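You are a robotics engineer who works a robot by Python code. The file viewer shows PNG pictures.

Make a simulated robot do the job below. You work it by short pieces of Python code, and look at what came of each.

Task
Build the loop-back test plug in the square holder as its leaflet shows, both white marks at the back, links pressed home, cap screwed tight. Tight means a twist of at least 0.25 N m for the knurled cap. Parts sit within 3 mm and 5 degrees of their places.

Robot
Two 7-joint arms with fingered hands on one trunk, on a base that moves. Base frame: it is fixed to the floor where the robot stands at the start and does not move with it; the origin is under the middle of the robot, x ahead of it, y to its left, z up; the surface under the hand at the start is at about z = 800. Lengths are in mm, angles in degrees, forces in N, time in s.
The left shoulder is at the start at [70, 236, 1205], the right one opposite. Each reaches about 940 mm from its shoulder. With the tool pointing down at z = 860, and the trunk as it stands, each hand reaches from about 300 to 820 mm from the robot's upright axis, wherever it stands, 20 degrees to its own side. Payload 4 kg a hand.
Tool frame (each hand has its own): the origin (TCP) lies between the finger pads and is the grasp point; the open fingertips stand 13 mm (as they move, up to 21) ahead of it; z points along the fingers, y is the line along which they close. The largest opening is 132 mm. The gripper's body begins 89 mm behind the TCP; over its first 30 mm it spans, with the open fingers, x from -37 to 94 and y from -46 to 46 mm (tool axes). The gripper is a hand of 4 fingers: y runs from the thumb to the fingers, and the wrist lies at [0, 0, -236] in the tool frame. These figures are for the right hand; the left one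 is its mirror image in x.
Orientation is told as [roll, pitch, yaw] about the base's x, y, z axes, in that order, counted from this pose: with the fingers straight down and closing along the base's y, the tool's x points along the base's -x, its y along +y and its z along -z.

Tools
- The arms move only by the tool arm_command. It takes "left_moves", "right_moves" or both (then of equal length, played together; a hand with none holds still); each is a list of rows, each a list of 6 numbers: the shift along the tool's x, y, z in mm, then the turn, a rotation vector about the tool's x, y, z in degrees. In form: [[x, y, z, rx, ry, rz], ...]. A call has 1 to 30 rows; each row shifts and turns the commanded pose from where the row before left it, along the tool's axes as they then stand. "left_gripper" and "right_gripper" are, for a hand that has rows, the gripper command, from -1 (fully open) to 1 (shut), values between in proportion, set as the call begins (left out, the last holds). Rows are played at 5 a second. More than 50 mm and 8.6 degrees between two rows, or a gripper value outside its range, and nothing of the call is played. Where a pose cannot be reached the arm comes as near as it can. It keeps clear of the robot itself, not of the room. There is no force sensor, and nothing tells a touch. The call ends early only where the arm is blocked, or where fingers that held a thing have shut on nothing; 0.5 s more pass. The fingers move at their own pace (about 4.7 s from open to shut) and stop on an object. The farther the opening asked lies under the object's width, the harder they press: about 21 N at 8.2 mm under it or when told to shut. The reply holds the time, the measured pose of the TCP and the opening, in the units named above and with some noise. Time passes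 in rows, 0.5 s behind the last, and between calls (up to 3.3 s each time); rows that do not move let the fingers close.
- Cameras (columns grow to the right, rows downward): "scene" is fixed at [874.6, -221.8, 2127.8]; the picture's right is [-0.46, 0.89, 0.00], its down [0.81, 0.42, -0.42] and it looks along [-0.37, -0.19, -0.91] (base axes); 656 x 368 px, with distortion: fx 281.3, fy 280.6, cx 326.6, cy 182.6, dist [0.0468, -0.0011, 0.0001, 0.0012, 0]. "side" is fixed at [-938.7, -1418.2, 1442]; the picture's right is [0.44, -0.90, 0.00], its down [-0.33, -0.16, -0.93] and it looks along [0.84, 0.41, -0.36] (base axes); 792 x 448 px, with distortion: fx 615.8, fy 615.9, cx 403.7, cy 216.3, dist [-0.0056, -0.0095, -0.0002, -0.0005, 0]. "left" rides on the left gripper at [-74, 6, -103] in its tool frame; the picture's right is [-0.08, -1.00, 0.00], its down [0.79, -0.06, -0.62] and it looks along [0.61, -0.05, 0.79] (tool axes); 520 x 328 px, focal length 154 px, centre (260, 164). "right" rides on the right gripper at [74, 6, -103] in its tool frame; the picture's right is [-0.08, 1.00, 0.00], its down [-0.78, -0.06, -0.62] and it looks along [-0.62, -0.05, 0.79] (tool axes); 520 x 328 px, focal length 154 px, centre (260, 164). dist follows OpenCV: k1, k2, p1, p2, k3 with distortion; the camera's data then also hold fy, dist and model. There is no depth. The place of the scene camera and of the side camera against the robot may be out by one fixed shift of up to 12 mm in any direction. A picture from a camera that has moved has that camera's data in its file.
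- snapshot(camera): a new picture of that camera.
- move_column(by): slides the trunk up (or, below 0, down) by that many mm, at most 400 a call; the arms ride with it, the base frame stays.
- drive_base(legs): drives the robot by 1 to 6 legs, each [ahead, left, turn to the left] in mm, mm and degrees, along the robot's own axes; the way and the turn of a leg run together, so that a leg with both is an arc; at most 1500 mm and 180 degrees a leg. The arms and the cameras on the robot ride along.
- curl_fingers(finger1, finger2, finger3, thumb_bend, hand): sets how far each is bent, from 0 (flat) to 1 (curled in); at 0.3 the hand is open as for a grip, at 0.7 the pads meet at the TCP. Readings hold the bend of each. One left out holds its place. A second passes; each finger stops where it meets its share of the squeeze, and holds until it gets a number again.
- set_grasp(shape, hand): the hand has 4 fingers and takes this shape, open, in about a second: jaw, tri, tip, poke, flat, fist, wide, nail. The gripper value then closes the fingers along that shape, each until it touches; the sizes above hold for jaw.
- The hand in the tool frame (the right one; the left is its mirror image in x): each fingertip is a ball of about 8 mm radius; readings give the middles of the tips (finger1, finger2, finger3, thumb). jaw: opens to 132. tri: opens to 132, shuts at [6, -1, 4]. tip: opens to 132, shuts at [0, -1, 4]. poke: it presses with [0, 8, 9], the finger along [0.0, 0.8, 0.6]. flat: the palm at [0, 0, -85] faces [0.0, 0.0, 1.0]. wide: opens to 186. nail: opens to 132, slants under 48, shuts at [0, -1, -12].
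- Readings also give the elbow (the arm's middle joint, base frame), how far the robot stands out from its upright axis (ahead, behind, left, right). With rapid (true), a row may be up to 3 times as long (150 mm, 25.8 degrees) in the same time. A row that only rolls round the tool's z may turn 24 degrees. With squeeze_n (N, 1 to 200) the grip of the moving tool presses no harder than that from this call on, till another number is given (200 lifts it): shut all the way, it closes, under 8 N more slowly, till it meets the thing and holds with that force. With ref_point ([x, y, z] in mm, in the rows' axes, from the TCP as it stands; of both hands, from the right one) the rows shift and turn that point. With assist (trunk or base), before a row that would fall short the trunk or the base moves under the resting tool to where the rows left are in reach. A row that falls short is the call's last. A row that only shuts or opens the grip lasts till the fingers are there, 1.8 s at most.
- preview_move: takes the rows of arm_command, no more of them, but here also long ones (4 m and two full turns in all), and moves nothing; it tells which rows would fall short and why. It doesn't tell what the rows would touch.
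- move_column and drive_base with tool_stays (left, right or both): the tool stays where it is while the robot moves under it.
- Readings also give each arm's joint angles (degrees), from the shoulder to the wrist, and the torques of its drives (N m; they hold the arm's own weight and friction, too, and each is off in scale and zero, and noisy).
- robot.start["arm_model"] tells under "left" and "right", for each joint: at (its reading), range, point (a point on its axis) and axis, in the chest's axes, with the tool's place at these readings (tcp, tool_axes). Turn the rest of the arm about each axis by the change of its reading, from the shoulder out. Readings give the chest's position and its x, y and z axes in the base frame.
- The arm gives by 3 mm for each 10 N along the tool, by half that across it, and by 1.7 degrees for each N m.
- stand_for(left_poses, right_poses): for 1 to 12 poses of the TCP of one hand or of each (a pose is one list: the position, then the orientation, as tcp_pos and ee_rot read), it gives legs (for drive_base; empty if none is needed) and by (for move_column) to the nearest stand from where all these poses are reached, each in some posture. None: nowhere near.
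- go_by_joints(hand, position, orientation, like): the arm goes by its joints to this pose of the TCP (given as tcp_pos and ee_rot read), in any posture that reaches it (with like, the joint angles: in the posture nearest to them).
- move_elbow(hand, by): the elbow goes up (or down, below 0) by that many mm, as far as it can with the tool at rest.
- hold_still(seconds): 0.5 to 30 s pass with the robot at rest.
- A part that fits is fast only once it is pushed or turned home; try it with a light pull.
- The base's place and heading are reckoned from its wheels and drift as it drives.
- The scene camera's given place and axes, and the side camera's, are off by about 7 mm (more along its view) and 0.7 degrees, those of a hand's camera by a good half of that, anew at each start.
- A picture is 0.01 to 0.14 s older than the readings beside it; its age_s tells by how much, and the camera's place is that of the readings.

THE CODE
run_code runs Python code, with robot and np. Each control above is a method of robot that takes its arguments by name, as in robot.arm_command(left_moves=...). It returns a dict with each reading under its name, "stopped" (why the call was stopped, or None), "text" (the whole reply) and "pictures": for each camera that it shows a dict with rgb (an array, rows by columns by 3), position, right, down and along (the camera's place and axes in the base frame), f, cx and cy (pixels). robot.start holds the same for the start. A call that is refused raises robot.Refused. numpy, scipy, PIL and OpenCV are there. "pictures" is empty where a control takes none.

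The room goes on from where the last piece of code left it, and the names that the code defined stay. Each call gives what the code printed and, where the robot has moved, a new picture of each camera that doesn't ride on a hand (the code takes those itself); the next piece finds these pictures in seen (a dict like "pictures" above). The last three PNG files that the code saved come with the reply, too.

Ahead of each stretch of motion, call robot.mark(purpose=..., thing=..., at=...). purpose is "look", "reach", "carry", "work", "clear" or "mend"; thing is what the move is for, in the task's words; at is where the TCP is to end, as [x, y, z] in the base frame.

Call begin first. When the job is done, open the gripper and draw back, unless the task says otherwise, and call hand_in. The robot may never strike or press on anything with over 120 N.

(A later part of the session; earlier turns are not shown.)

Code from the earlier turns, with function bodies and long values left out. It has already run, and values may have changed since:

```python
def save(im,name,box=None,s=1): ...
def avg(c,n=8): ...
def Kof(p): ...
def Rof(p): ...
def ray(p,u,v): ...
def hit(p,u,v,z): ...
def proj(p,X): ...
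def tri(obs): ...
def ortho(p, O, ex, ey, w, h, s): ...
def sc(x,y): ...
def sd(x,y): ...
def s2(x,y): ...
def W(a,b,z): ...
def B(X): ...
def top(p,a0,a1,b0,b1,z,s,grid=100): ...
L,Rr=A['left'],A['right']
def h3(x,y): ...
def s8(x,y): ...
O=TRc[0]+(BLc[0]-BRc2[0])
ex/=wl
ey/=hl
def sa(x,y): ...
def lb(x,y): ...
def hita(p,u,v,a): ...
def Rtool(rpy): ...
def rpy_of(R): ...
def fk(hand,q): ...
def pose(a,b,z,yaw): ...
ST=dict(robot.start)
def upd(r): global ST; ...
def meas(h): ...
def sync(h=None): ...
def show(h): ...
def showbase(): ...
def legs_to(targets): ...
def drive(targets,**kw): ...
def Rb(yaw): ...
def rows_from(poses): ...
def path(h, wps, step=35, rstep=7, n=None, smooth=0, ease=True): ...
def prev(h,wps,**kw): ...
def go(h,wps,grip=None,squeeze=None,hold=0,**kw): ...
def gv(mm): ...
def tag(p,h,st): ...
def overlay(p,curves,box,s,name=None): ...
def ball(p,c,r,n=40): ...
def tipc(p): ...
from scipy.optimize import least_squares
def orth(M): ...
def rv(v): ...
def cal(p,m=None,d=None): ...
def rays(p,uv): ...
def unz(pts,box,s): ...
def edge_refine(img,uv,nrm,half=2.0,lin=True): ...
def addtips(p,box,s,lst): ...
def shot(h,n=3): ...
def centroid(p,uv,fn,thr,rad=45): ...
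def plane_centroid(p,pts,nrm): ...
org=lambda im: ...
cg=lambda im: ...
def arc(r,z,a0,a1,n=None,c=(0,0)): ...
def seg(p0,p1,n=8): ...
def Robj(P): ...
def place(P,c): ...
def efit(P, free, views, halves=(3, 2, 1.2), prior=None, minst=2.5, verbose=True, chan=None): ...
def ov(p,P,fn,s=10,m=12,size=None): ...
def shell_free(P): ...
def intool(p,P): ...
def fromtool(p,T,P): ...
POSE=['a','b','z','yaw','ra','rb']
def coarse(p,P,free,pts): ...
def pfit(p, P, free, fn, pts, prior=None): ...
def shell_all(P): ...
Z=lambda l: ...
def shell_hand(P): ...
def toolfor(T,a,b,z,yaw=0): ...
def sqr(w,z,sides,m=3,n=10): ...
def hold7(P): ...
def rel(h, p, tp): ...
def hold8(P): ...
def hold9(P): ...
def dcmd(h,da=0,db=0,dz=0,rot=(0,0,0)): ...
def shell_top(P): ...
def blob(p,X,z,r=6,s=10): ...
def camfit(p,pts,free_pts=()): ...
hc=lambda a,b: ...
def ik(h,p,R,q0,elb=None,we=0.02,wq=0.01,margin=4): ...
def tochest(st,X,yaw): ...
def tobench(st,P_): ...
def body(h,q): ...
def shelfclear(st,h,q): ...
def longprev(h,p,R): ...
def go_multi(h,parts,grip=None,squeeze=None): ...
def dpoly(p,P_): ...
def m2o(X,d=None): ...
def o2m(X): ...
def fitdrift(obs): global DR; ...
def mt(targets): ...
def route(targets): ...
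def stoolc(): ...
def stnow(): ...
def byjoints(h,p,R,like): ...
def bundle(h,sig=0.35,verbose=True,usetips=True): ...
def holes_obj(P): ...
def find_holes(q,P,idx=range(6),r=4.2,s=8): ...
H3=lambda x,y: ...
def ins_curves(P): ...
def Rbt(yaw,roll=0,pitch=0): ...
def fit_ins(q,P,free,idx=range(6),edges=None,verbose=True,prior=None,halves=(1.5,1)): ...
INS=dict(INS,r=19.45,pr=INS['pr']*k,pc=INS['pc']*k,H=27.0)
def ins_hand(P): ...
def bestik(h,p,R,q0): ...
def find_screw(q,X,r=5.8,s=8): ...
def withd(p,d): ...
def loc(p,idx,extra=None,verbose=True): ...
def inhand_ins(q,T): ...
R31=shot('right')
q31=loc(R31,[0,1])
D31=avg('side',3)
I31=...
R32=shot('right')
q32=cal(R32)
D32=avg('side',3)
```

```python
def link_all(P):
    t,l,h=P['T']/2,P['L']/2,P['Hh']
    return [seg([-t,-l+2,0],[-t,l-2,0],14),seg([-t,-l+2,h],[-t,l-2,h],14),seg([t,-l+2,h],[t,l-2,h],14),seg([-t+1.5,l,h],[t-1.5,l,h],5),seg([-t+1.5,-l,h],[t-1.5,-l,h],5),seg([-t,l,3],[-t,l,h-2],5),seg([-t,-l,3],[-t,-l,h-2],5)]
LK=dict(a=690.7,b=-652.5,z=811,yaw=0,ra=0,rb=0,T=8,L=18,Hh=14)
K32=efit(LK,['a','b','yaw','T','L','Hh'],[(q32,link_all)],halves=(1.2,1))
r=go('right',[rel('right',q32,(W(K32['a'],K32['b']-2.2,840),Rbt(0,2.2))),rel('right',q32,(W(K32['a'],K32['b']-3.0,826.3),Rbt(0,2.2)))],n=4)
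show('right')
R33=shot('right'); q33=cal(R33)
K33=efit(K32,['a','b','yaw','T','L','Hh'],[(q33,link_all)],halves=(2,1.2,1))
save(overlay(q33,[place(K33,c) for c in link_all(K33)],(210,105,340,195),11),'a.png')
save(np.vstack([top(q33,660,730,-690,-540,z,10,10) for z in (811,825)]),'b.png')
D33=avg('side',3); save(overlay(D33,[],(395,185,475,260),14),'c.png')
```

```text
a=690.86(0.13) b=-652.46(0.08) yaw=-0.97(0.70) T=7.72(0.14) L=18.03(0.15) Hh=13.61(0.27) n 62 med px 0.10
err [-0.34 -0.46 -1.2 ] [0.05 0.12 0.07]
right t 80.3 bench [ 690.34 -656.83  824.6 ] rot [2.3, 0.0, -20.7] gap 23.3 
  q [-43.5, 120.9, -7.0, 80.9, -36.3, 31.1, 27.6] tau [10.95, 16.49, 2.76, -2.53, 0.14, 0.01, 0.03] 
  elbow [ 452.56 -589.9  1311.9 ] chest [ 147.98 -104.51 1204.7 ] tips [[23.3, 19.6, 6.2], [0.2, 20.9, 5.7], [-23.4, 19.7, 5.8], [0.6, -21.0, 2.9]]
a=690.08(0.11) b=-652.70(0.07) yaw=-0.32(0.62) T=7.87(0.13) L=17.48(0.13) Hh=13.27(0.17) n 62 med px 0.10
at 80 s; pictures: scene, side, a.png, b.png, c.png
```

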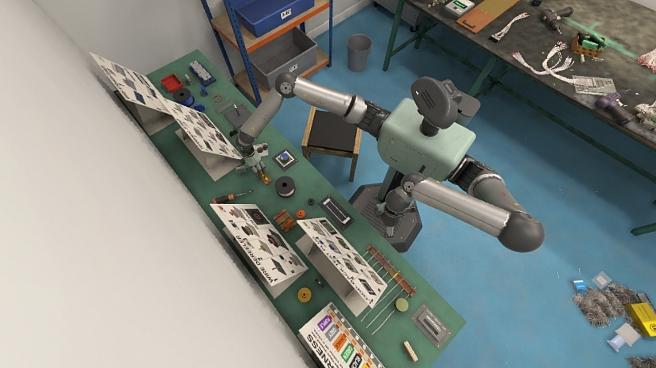

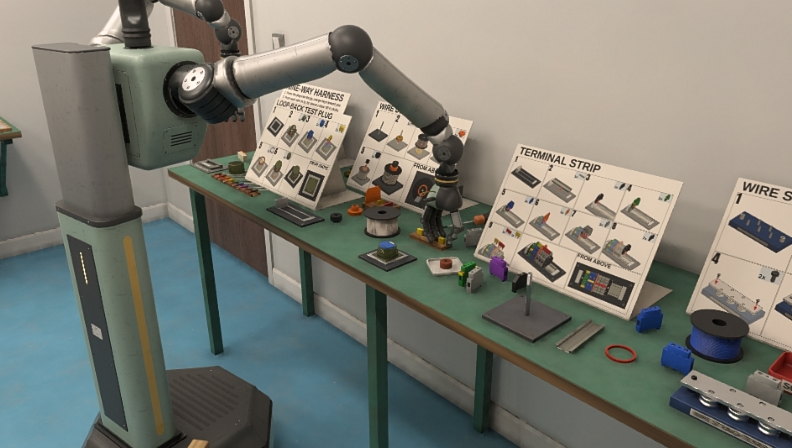

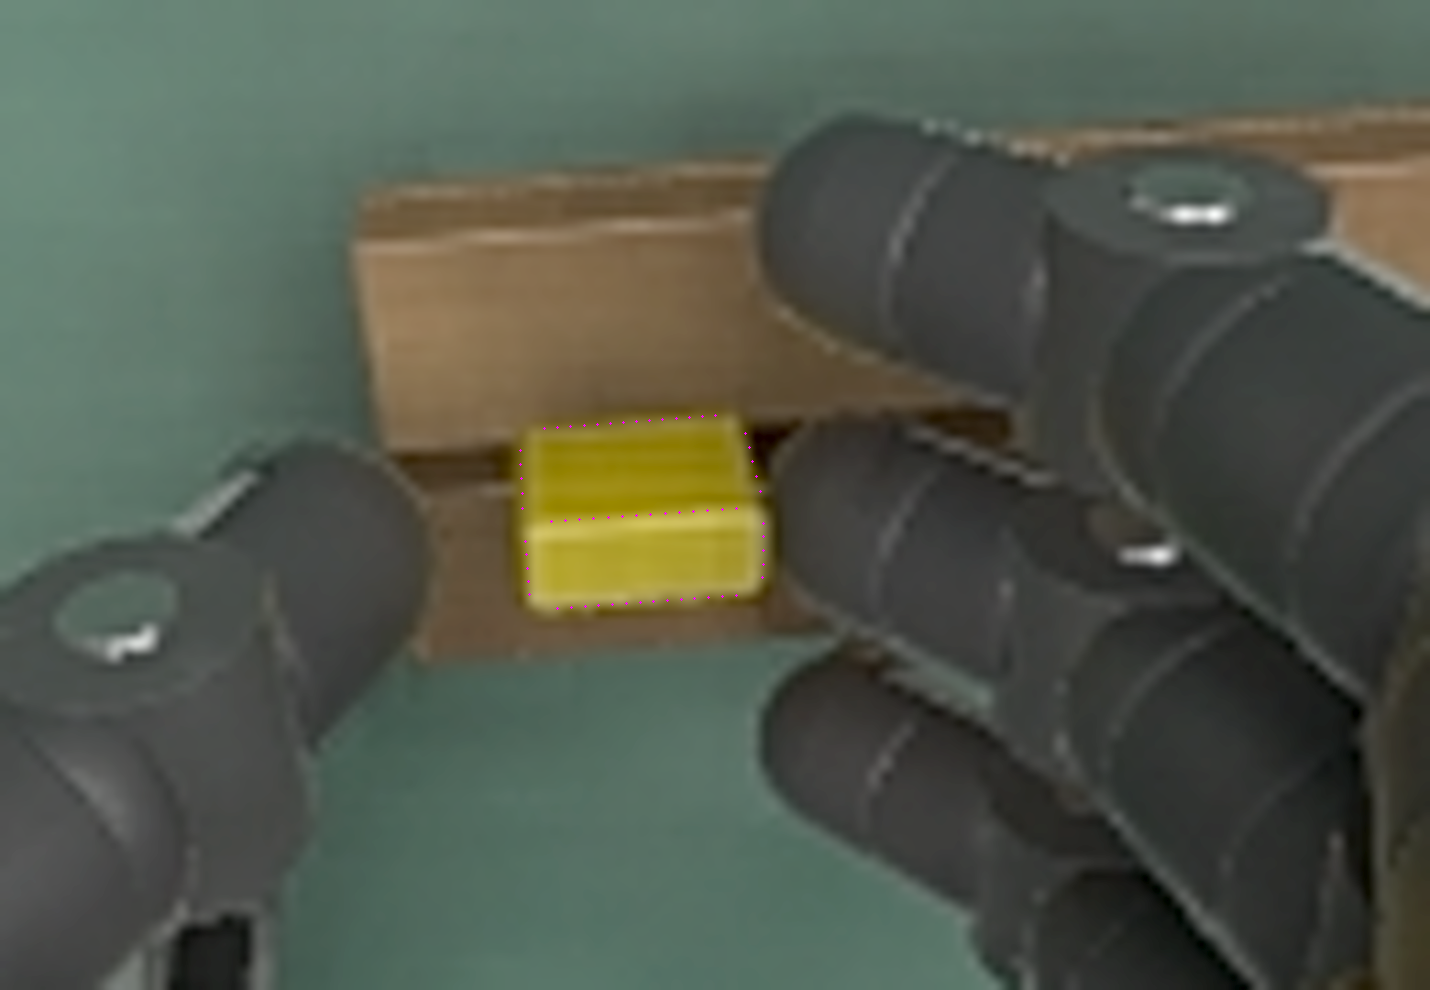

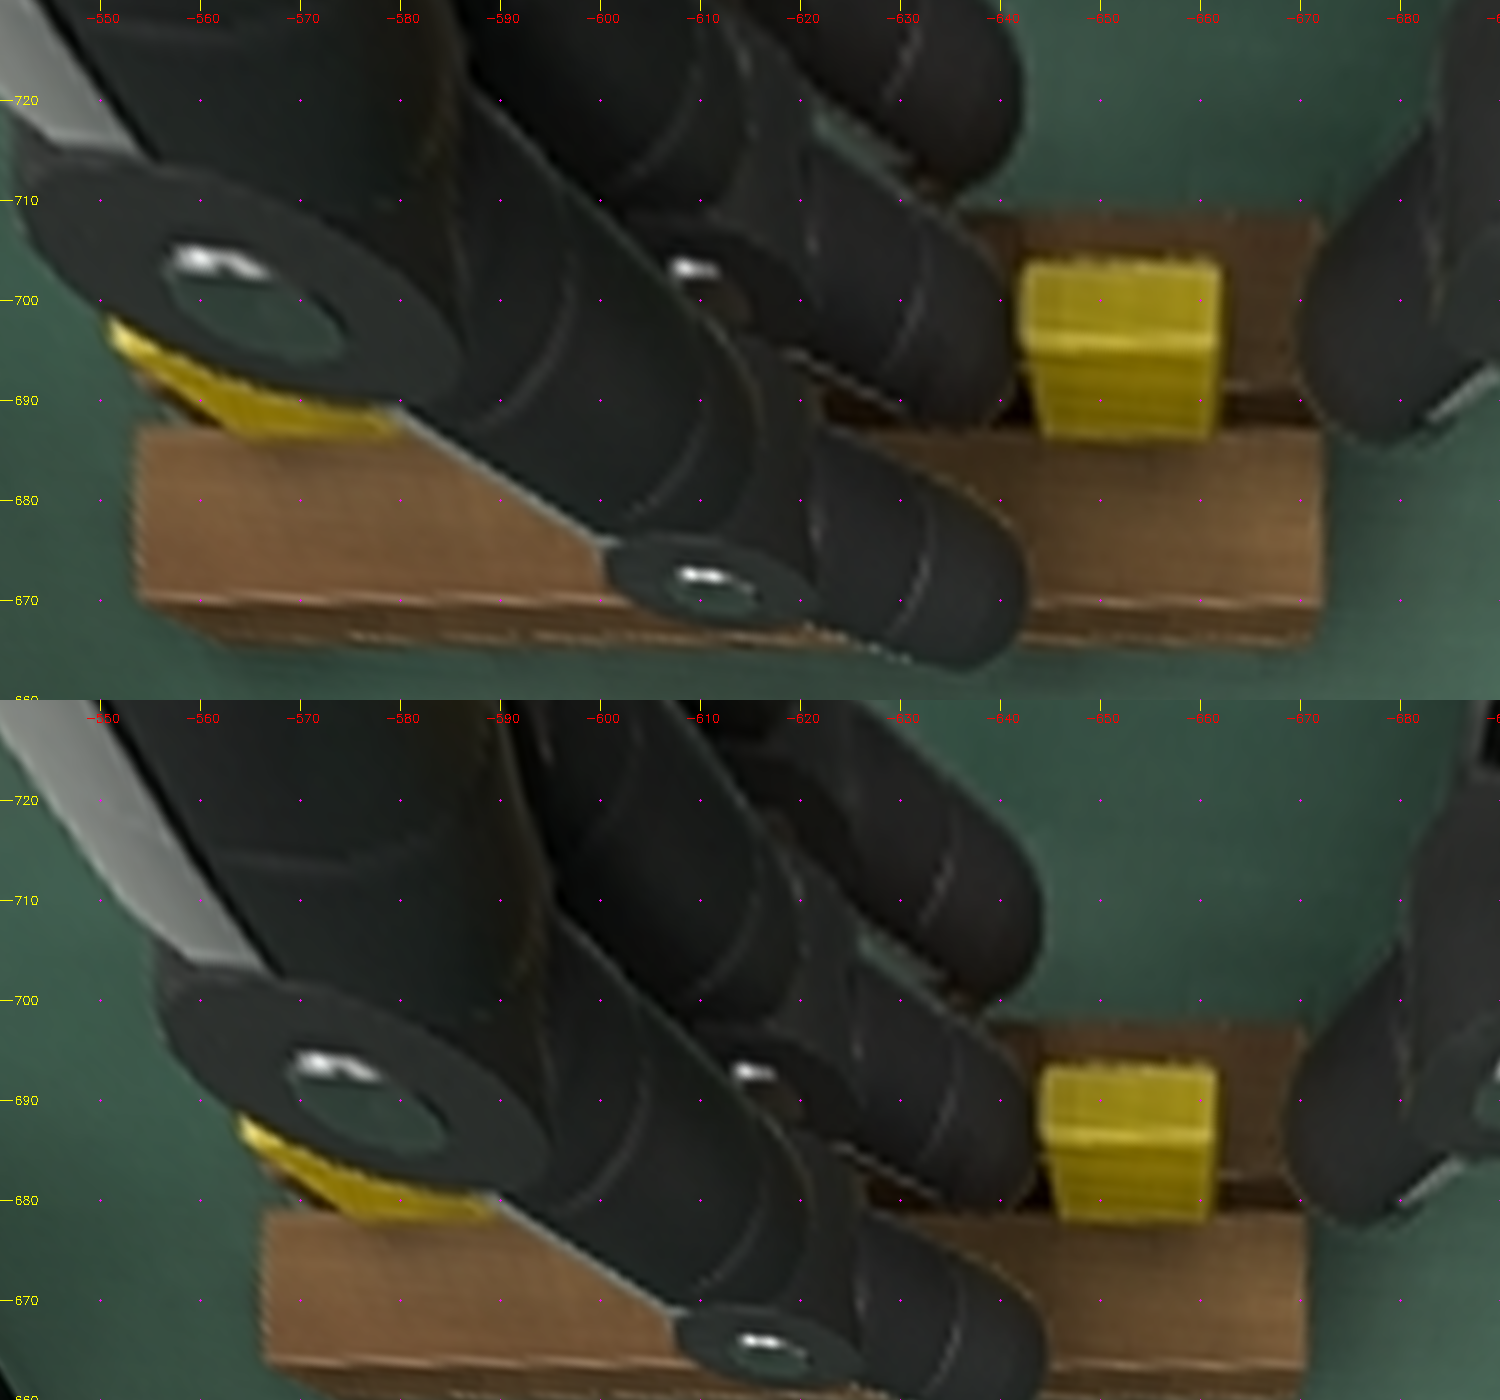

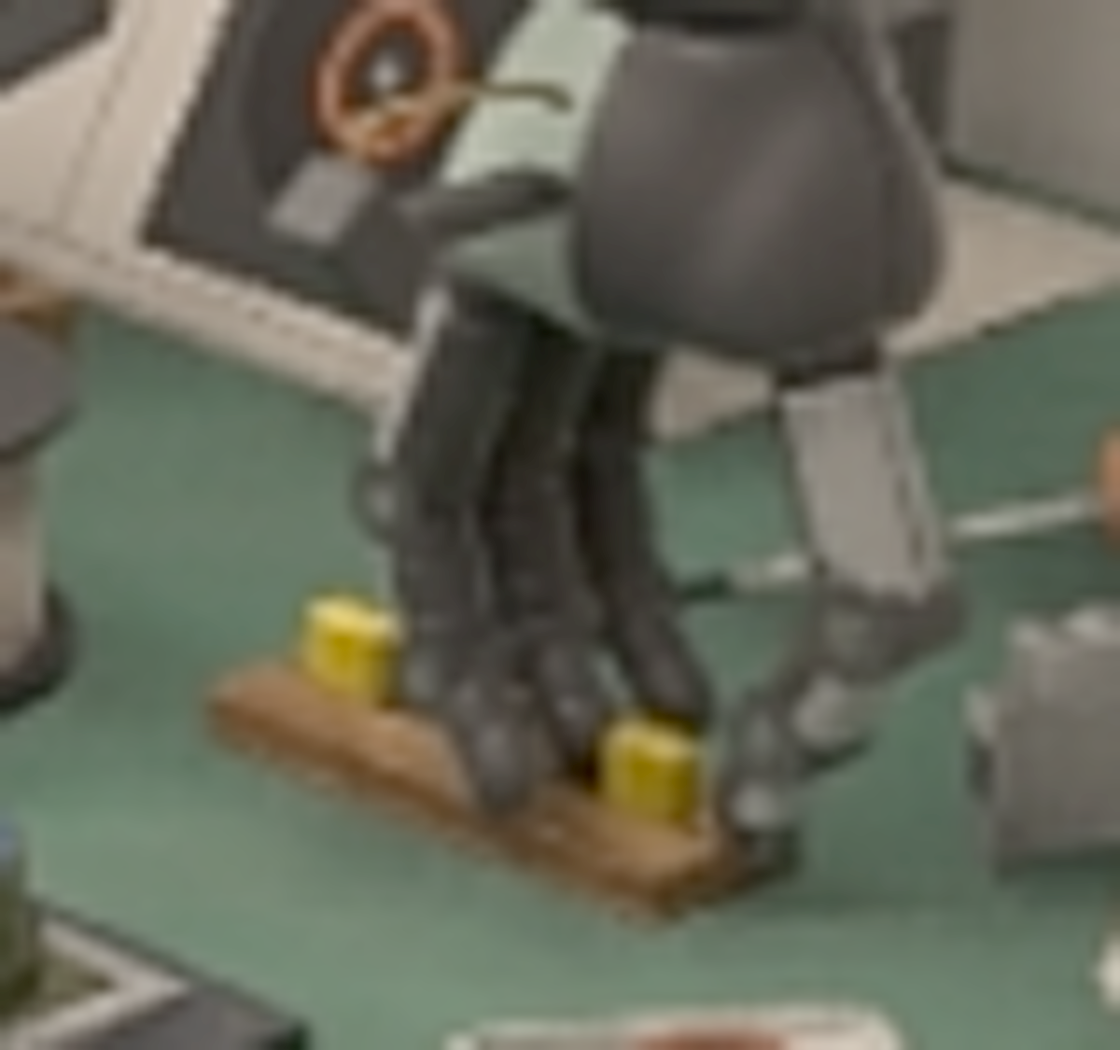

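```python
r=upd(robot.curl_fingers(finger2=0.66,thumb_bend=0.72,hand='right')); show('right'); print(ST['right_bend'],ST['right_shape'])
R34=shot('right'); q34=cal(R34)
save(overlay(q34,[],(210,105,340,195),11),'a.png')
```

```text
right t 81.2 bench [ 690.31 -657.59  825.6 ] rot [2.3, -0.1, -20.7] gap 26.0 
  q [-43.4, 120.9, -7.1, 80.9, -36.3, 31.1, 27.5] tau [10.54, 17.4, 3.49, -1.75, 0.28, 0.46, 0.06] 
  elbow [ 454.66 -588.66 1311.2 ] chest [ 147.74 -104.71 1204.7 ] tips [[23.3, 19.6, 6.2], [0.2, 17.5, 5.6], [-23.4, 19.7, 5.8], [-0.1, -13.8, 3.5]]
[0.62, 0.64, 0.62, 0.69] fingers
at 81 s; pictures: scene, side, a.png
```

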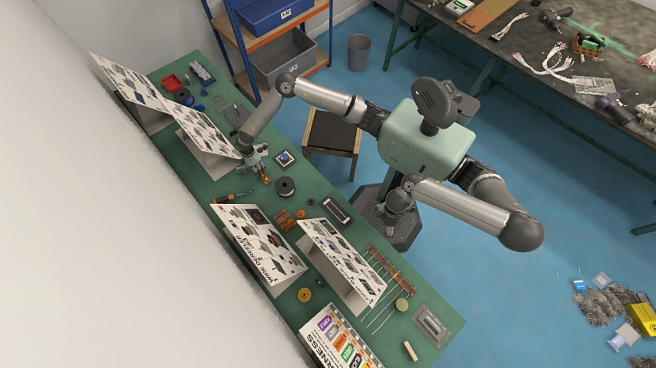

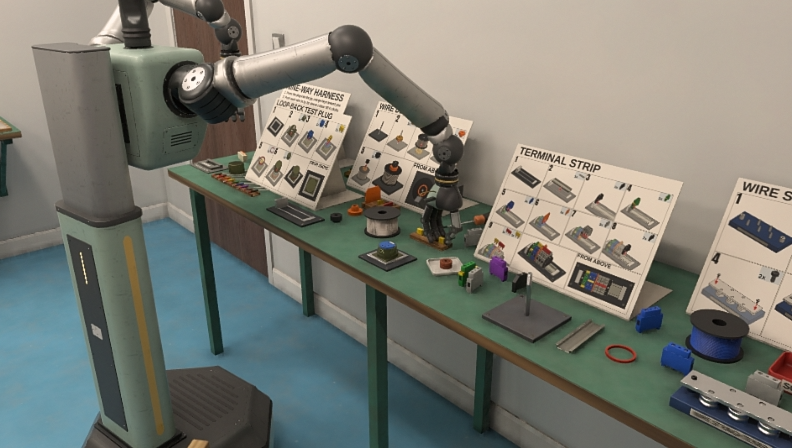

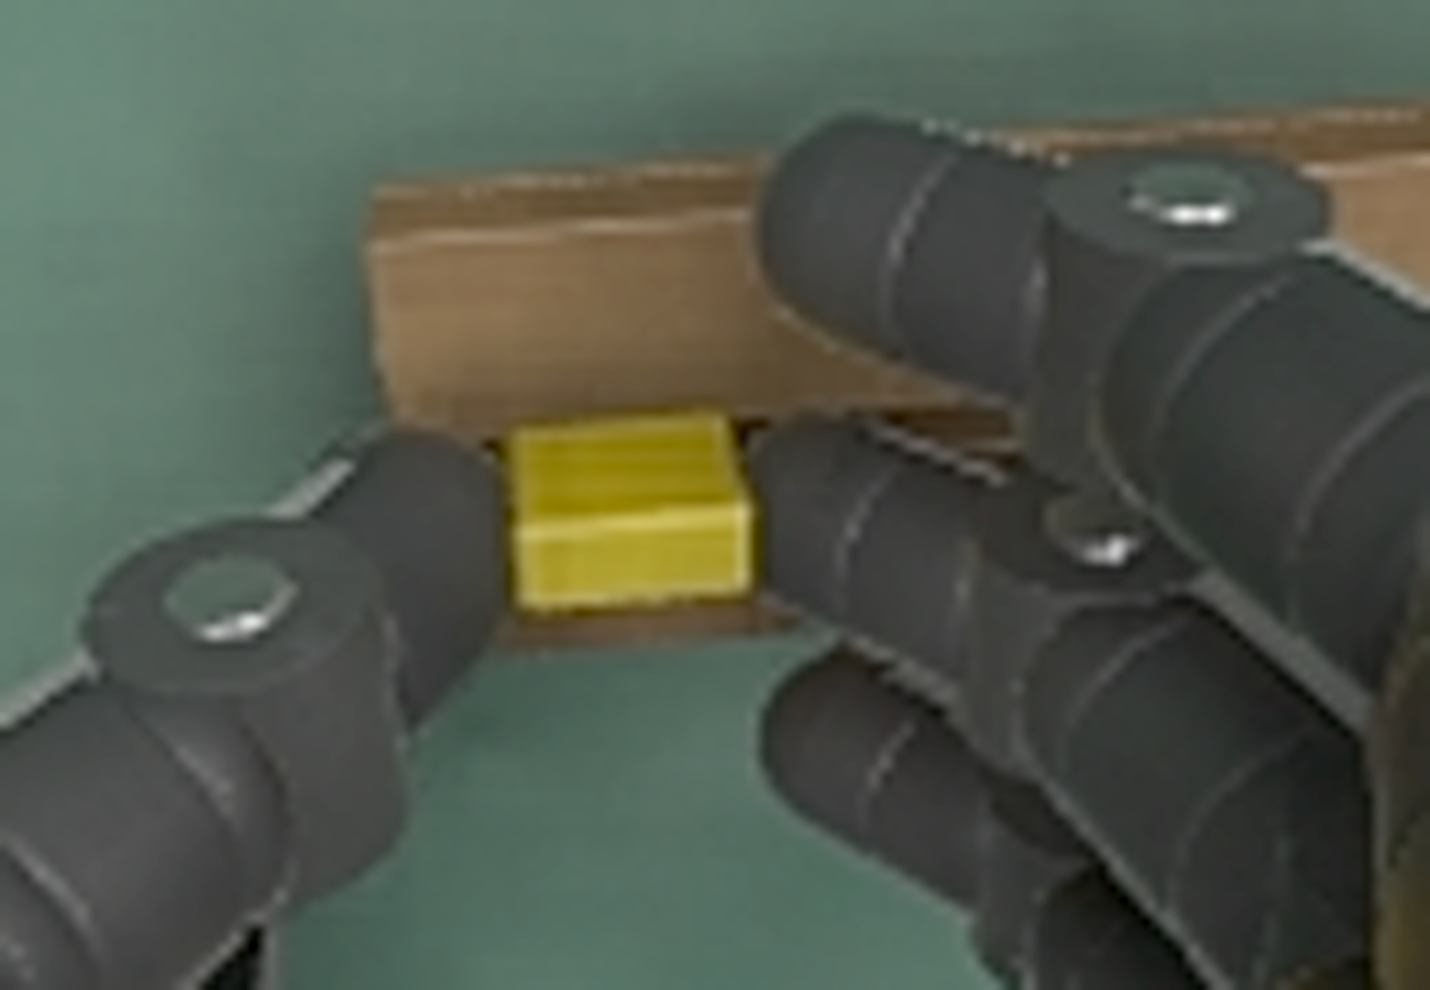

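```python
robot.mark(purpose='carry',thing='first link',at=[float(v) for v in W(550,-614,853)])
r=go('right',[dcmd('right',0,0,28)],n=4)
show('right'); print(ST['right_bend'])
R35=shot('right'); q35=cal(R35)
save(overlay(q35,[],(210,85,370,195),9),'a.png')
D35=avg('side',3); save(overlay(D35,[],(395,185,475,260),14),'c.png')
save(np.hstack([overlay(p,[],(250,132,286,168),20) for p in (R34,R35)]),'b.png')
```

```text
err [ 0.57 -0.33  0.  ] [0.02 0.03 0.07]
right t 82.4 bench [ 691.25 -656.7   853.8 ] rot [2.3, -0.1, -20.7] gap 25.0 
  q [-38.0, 122.5, -10.5, 82.7, -37.6, 32.7, 27.6] tau [10.14, 18.47, 2.92, -2.94, -0.04, 0.09, 0.01] 
  elbow [ 447.13 -585.23 1331.1 ] chest [ 147.66 -105.92 1205.6 ] tips [[23.3, 19.6, 6.2], [-0.1, 18.4, 7.1], [-23.4, 19.7, 5.8], [0.2, -12.3, 4.6]]
[0.62, 0.63, 0.62, 0.69]
at 82 s; pictures: scene, side, a.png, c.png, b.png
```

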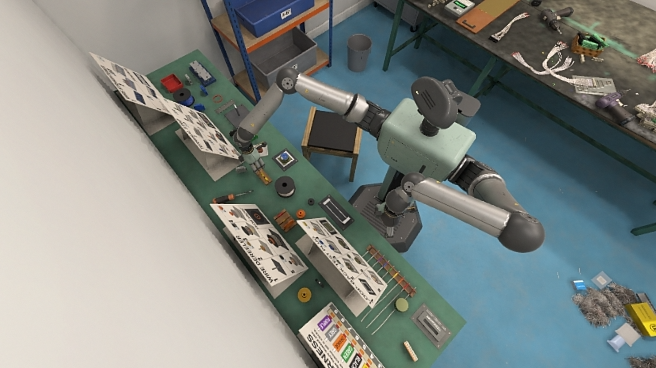

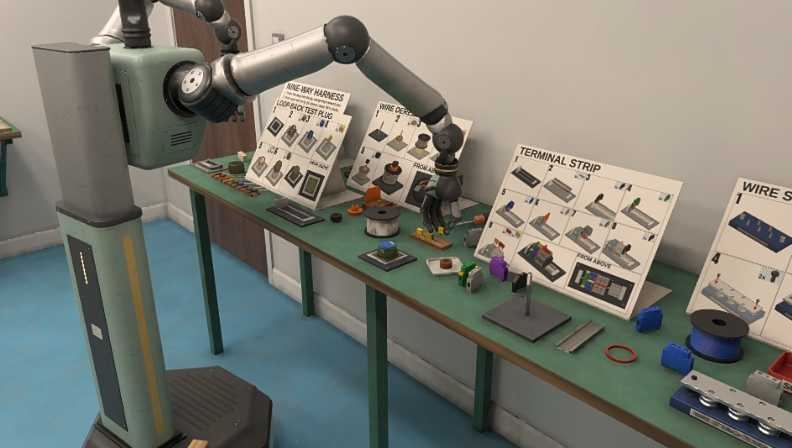

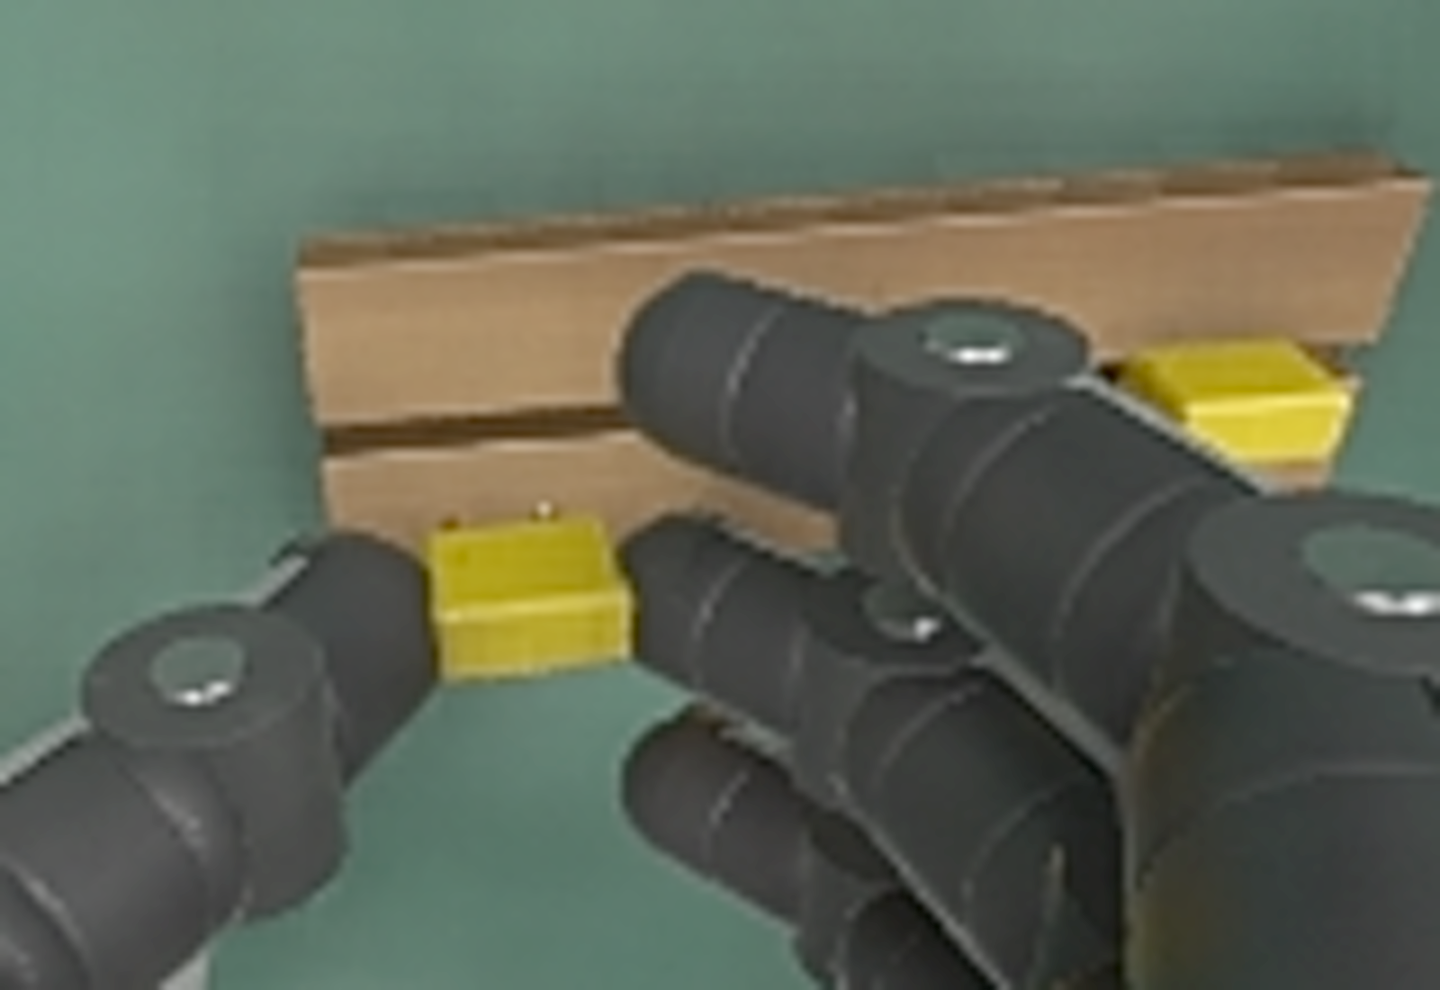

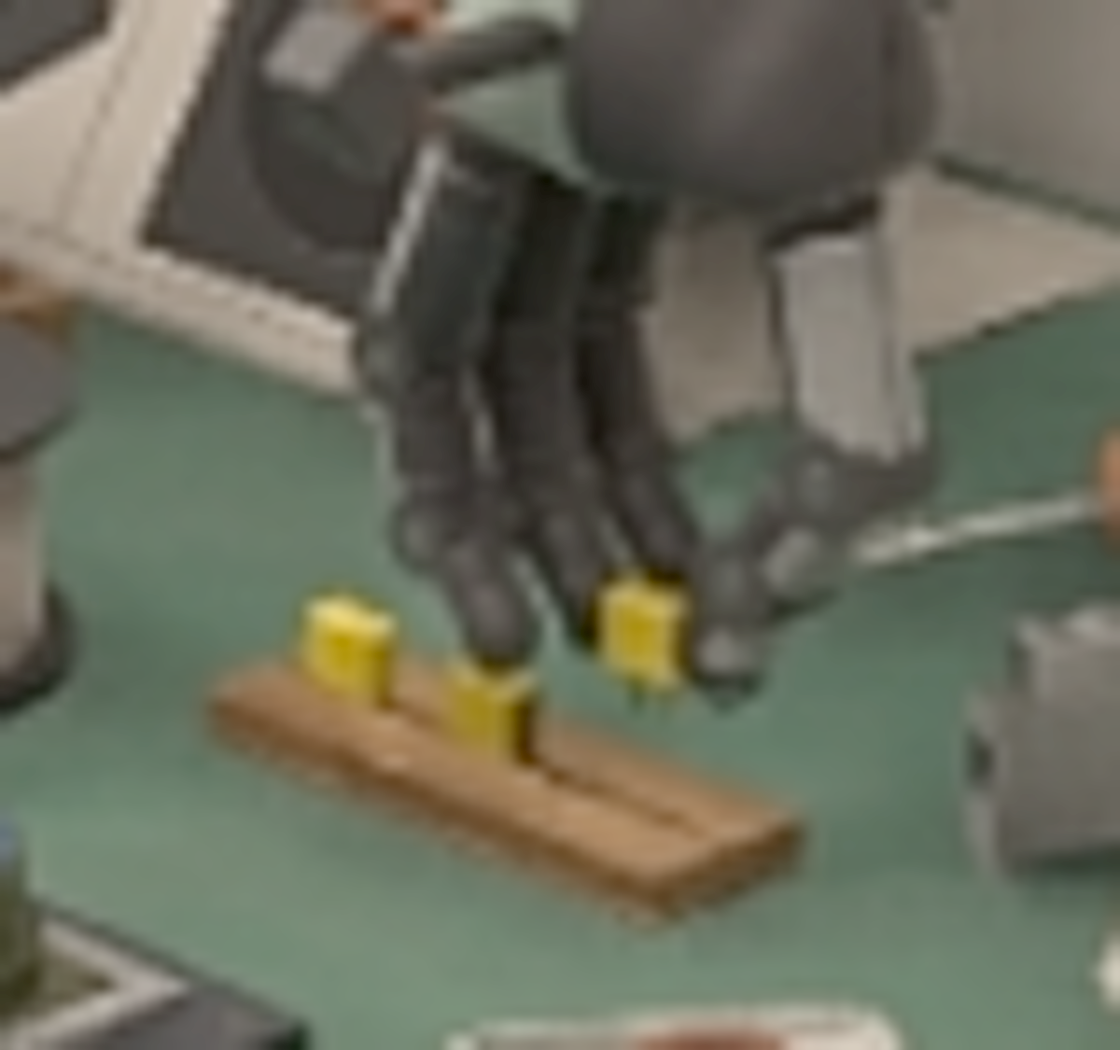

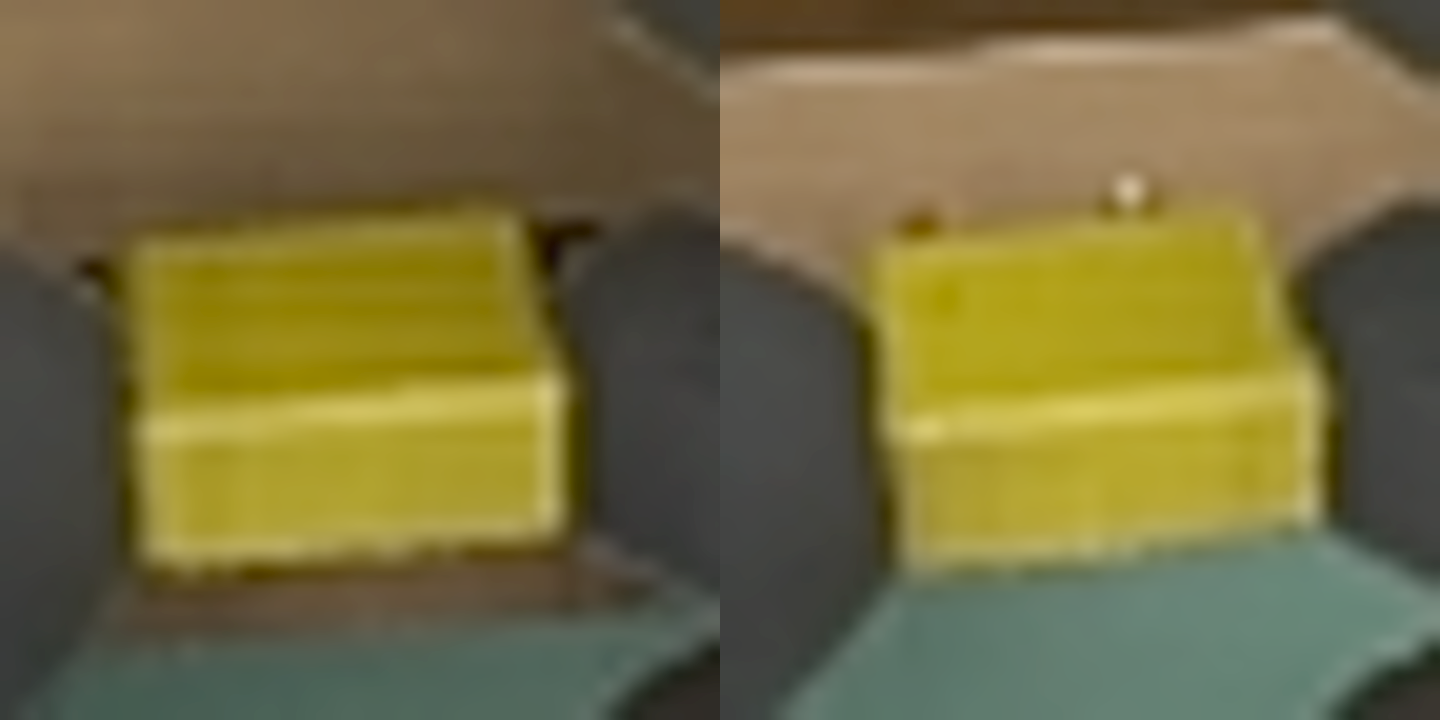

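```python
yel=lambda im: (im[...,0]+im[...,1])/2-im[...,2]
q33=withd(R33,np.array([0,0,1.1,0,0,0]))
K33=efit(K33,['a','b','yaw','T','L','Hh'],[(q33,link_all)],halves=(1.5,1.2,1))
LK=dict(K33); TK=intool(q33,K33); print(TK)
def link_hand(P):
    t,l,h=P['T']/2,P['L']/2,P['Hh']
    return [seg([-t,-2.2,0],[-t,2.2,0],5),seg([-t,6.2,0],[-t,l-1,0],3),seg([-t,-l+1.5,h],[-t,l-1.5,h],14),seg([t,-l+1.5,h],[t,l-1.5,h],14),seg([-t+1.2,l,h],[t-1.2,l,h],6),seg([-t+1.2,-l,h],[t-1.2,-l,h],6),seg([-t,l,2],[-t,l,h-1.5],7),seg([-t,-l,2],[-t,-l,h-1.5],7)]
def show_link(q,K):
    T=intool(q,K); print('   top centre in tool',T[0]+T[1]@np.array([0,0,K['Hh']]),'up',T[1][:,2],'long',T[1][:,1]); return T
show_link(q33,K33)
K34=efit(fromtool(q34,(TK[0]+[0,-1,0],TK[1]),LK),POSE,[(q34,link_hand)],halves=(1.5,1.2,1)); T34=show_link(q34,K34)
K35=efit(fromtool(q35,(T34[0]+[0,1.3,0],T34[1]),LK),POSE,[(q35,link_hand)],halves=(1.5,1.2,1)); T35=show_link(q35,K35)
def pins(P,ln=None):
    ln=ln or P.get('pl',9); return [arc(1.25,-ln,90,270,9,c=(0,s*5)) for s in (1,-1)]
for ln in (8,9,10): print(ln,[(proj(q35,place(K35,c))[4]-[250,132]+.5)*20+[720,0] for c in pins(K35,ln)])
save(np.hstack([overlay(q,[place(K,c) for c in link_hand(K)+pins(K)],(250,132,286,168),20) for q,K in ((q34,K34),(q35,K35))]),'b.png')
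```

```text
a=690.77(0.11) b=-652.64(0.07) yaw=-0.38(0.62) T=7.94(0.13) L=17.64(0.14) Hh=13.40(0.18) n 62 med px 0.10
(array([-0.44,  3.6 , 14.85]), array([[-1.  , -0.01, -0.  ],
       [-0.01,  1.  ,  0.04],
       [-0.  ,  0.04, -1.  ]]))
   top centre in tool [-0.45  4.13  1.47] up [-0.    0.04 -1.  ] long [-0.01  1.    0.04]
a=691.82(0.39) b=-654.47(0.21) z=808.87(0.59) yaw=-0.97(0.99) ra=-1.46(0.98) rb=0.53(0.64) n 62 med px 0.10
   top centre in tool [-1.65  3.31  3.47] up [-0.01  0.07 -1.  ] long [-0.02  1.    0.07]
a=692.53(0.45) b=-652.75(0.27) z=837.78(0.69) yaw=-0.42(1.11) ra=-4.01(1.23) rb=-0.30(0.63) n 62 med px 0.11
   top centre in tool [-1.23  4.77  2.85] up [ 0.    0.11 -0.99] long [-0.01  0.99  0.11]
8 [array([1141.98,  182.61]), array([930.48, 205.76])]
9 [array([1138.5,  172.3]), array([928.15, 195.28])]
10 [array([1135.06,  162.1 ]), array([925.84, 184.93])]
at 82 s; pictures: b.png
```

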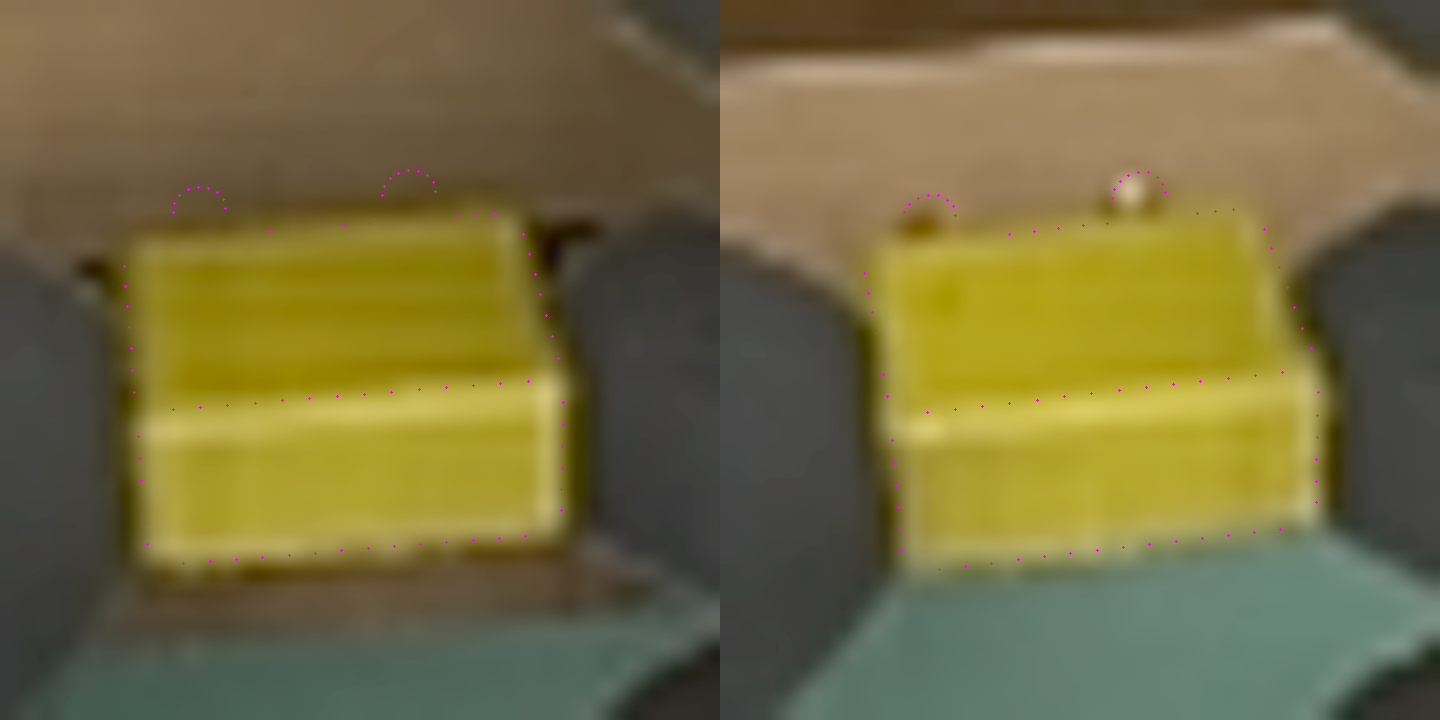

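```python
def efit(P,free,views,halves=(3,2,1.2),prior=None,minst=2.5,verbose=True,chan=None,extra=None):
    P=dict(P)
    for half in halves:
        obs=[]
        for p,fn in views:
            o=[]; img=p['rgb'] if chan is None else chan(p['rgb'].astype(float))
            for c in fn(P):
                uv=proj(p,place(P,c)); t=np.gradient(uv,axis=0); n=np.c_[t[:,1],-t[:,0]]; n/=np.linalg.norm(n,axis=1)[:,None]
                u2,st=edge_refine(img,uv,n,half); o.append((u2,n,st>minst))
            obs.append(o)
        def res(x):
            Q=dict(P); Q.update(zip(free,x)); r=[]
            for (p,fn),o in zip(views,obs):
                for c,(u2,n,ok) in zip(fn(Q),o): r.append(((proj(p,place(Q,c))-u2)*n).sum(1)[ok]/0.3)
            if prior: r.append([(Q[k]-v[0])/v[1] for k,v in prior.items()])
            if extra: r.append(extra(Q))
            return np.concatenate(r)
        s=least_squares(res,[P[k] for k in free],loss='soft_l1' if extra else 'cauchy',f_scale=2.0*half); P.update(zip(free,s.x))
    sd_=np.sqrt(np.diag(np.linalg.pinv(s.jac.T@s.jac)))
    if verbose: print(' '.join(f'{k}={P[k]:.2f}({e:.2f})' for k,e in zip(free,sd_)),'n',len(s.fun),'med px %.2f'%(np.median(np.abs(s.fun))*0.3))
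    return P
PL=8.5
def fit_link(q,T,x0,pinuv=None,halves=(1.5,1.2,1),fn=None):
    def extra(Q):
        Tq=intool(q,Q); c=Tq[0]+Tq[1]@np.array([0,0,Q['Hh']-3.5]); r=[(c[0]-x0)/0.1]
        if pinuv is not None:
            uv=proj(q,place(Q,np.array([[-0.5,5,-PL+0.5],[-0.5,-5,-PL+0.5]]))); r+=list((uv[:,0]-np.array(pinuv))/0.15)
        return np.array(r)
    K=efit(fromtool(q,T,LK),POSE+['L'],[(q,fn or link_hand)],halves=halves,extra=extra); T=show_link(q,K)
    print('   pin tips',B(place(K,np.array([[0,0,-PL]]))[0])); return K,T
K35,TK=fit_link(q35,T35,-0.45,pinuv=unz([(1131-720,0),(922-720,0)],(250,132),20)[:,0])
def rowpos(I,i): return B(place(I,np.array([[I['hx']+i*I['pr'],0,I['H']]]))[0])
X=rowpos(I31,1); print(X)
tp=toolfor(TK,X[0],X[1],X[2]+PL+14,I31['yaw'])
robot.mark(purpose='carry',thing='first link',at=[float(v) for v in tp[0]-[0,0,14+PL]])
r=go('right',[(W(660,-648,888),Rbt(0.5,3.5)),(tp[0]+W(15,-3,14),tp[1]),tp],step=30,smooth=20)
show('right')
R36=shot('right'); q36=loc(R36,[0,1])
K36,TK=fit_link(q36,TK,-0.45)
save(overlay(q36,[place(K36,c) for c in link_hand(K36)+pins(K36,PL)]+[place(I31,holes_obj(I31))],(232,105,302,170),16),'a.png')
D36=avg('side',3); save(overlay(D36,[],(360,215,415,268),18),'c.png')
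```

```text
a=691.77(0.14) b=-653.05(0.07) z=838.92(0.17) yaw=-1.54(0.65) ra=-5.16(0.35) rb=-0.40(0.58) L=17.46(0.12) n 65 med px 0.10
   top centre in tool [-0.45  4.78  1.73] up [ 0.    0.13 -0.99] long [-0.03  0.99  0.13]
   pin tips [ 691.83 -653.82  830.46]
[ 549.94 -611.27  838.72]
err [ 1.07 -0.3  -1.22] [ 0.14 -0.1  -0.01]
right t 84.1 bench [ 550.84 -616.55  874.5 ] rot [7.6, 0.2, -17.9] gap 25.0 
  q [0.6, 123.8, -44.6, 110.5, -36.0, 25.6, 24.1] tau [4.79, 22.04, 3.96, -1.9, 0.06, 0.22, 0.07] 
  elbow [ 332.01 -612.39 1381.  ] chest [ 146.37 -105.88 1204.7 ] tips [[23.3, 19.6, 6.2], [-0.1, 18.4, 7.1], [-23.4, 19.7, 5.8], [0.2, -12.3, 4.6]]
loc d [ 0.58  0.43 -1.26] [-0.02 -0.06 -0.07] rad [3.4 3.3] res [-0.05  0.02  0.05 -0.02]
a=551.26(0.15) b=-611.06(0.21) z=858.67(0.17) yaw=2.16(1.04) ra=0.16(1.05) rb=1.90(0.71) L=17.53(0.13) n 61 med px 0.10
   top centre in tool [-0.54  4.8   1.83] up [-0.03  0.13 -0.99] long [-0.01  0.99  0.13]
   pin tips [ 550.98 -611.03  850.18]
at 84 s; pictures: scene, side, a.png, c.png
```

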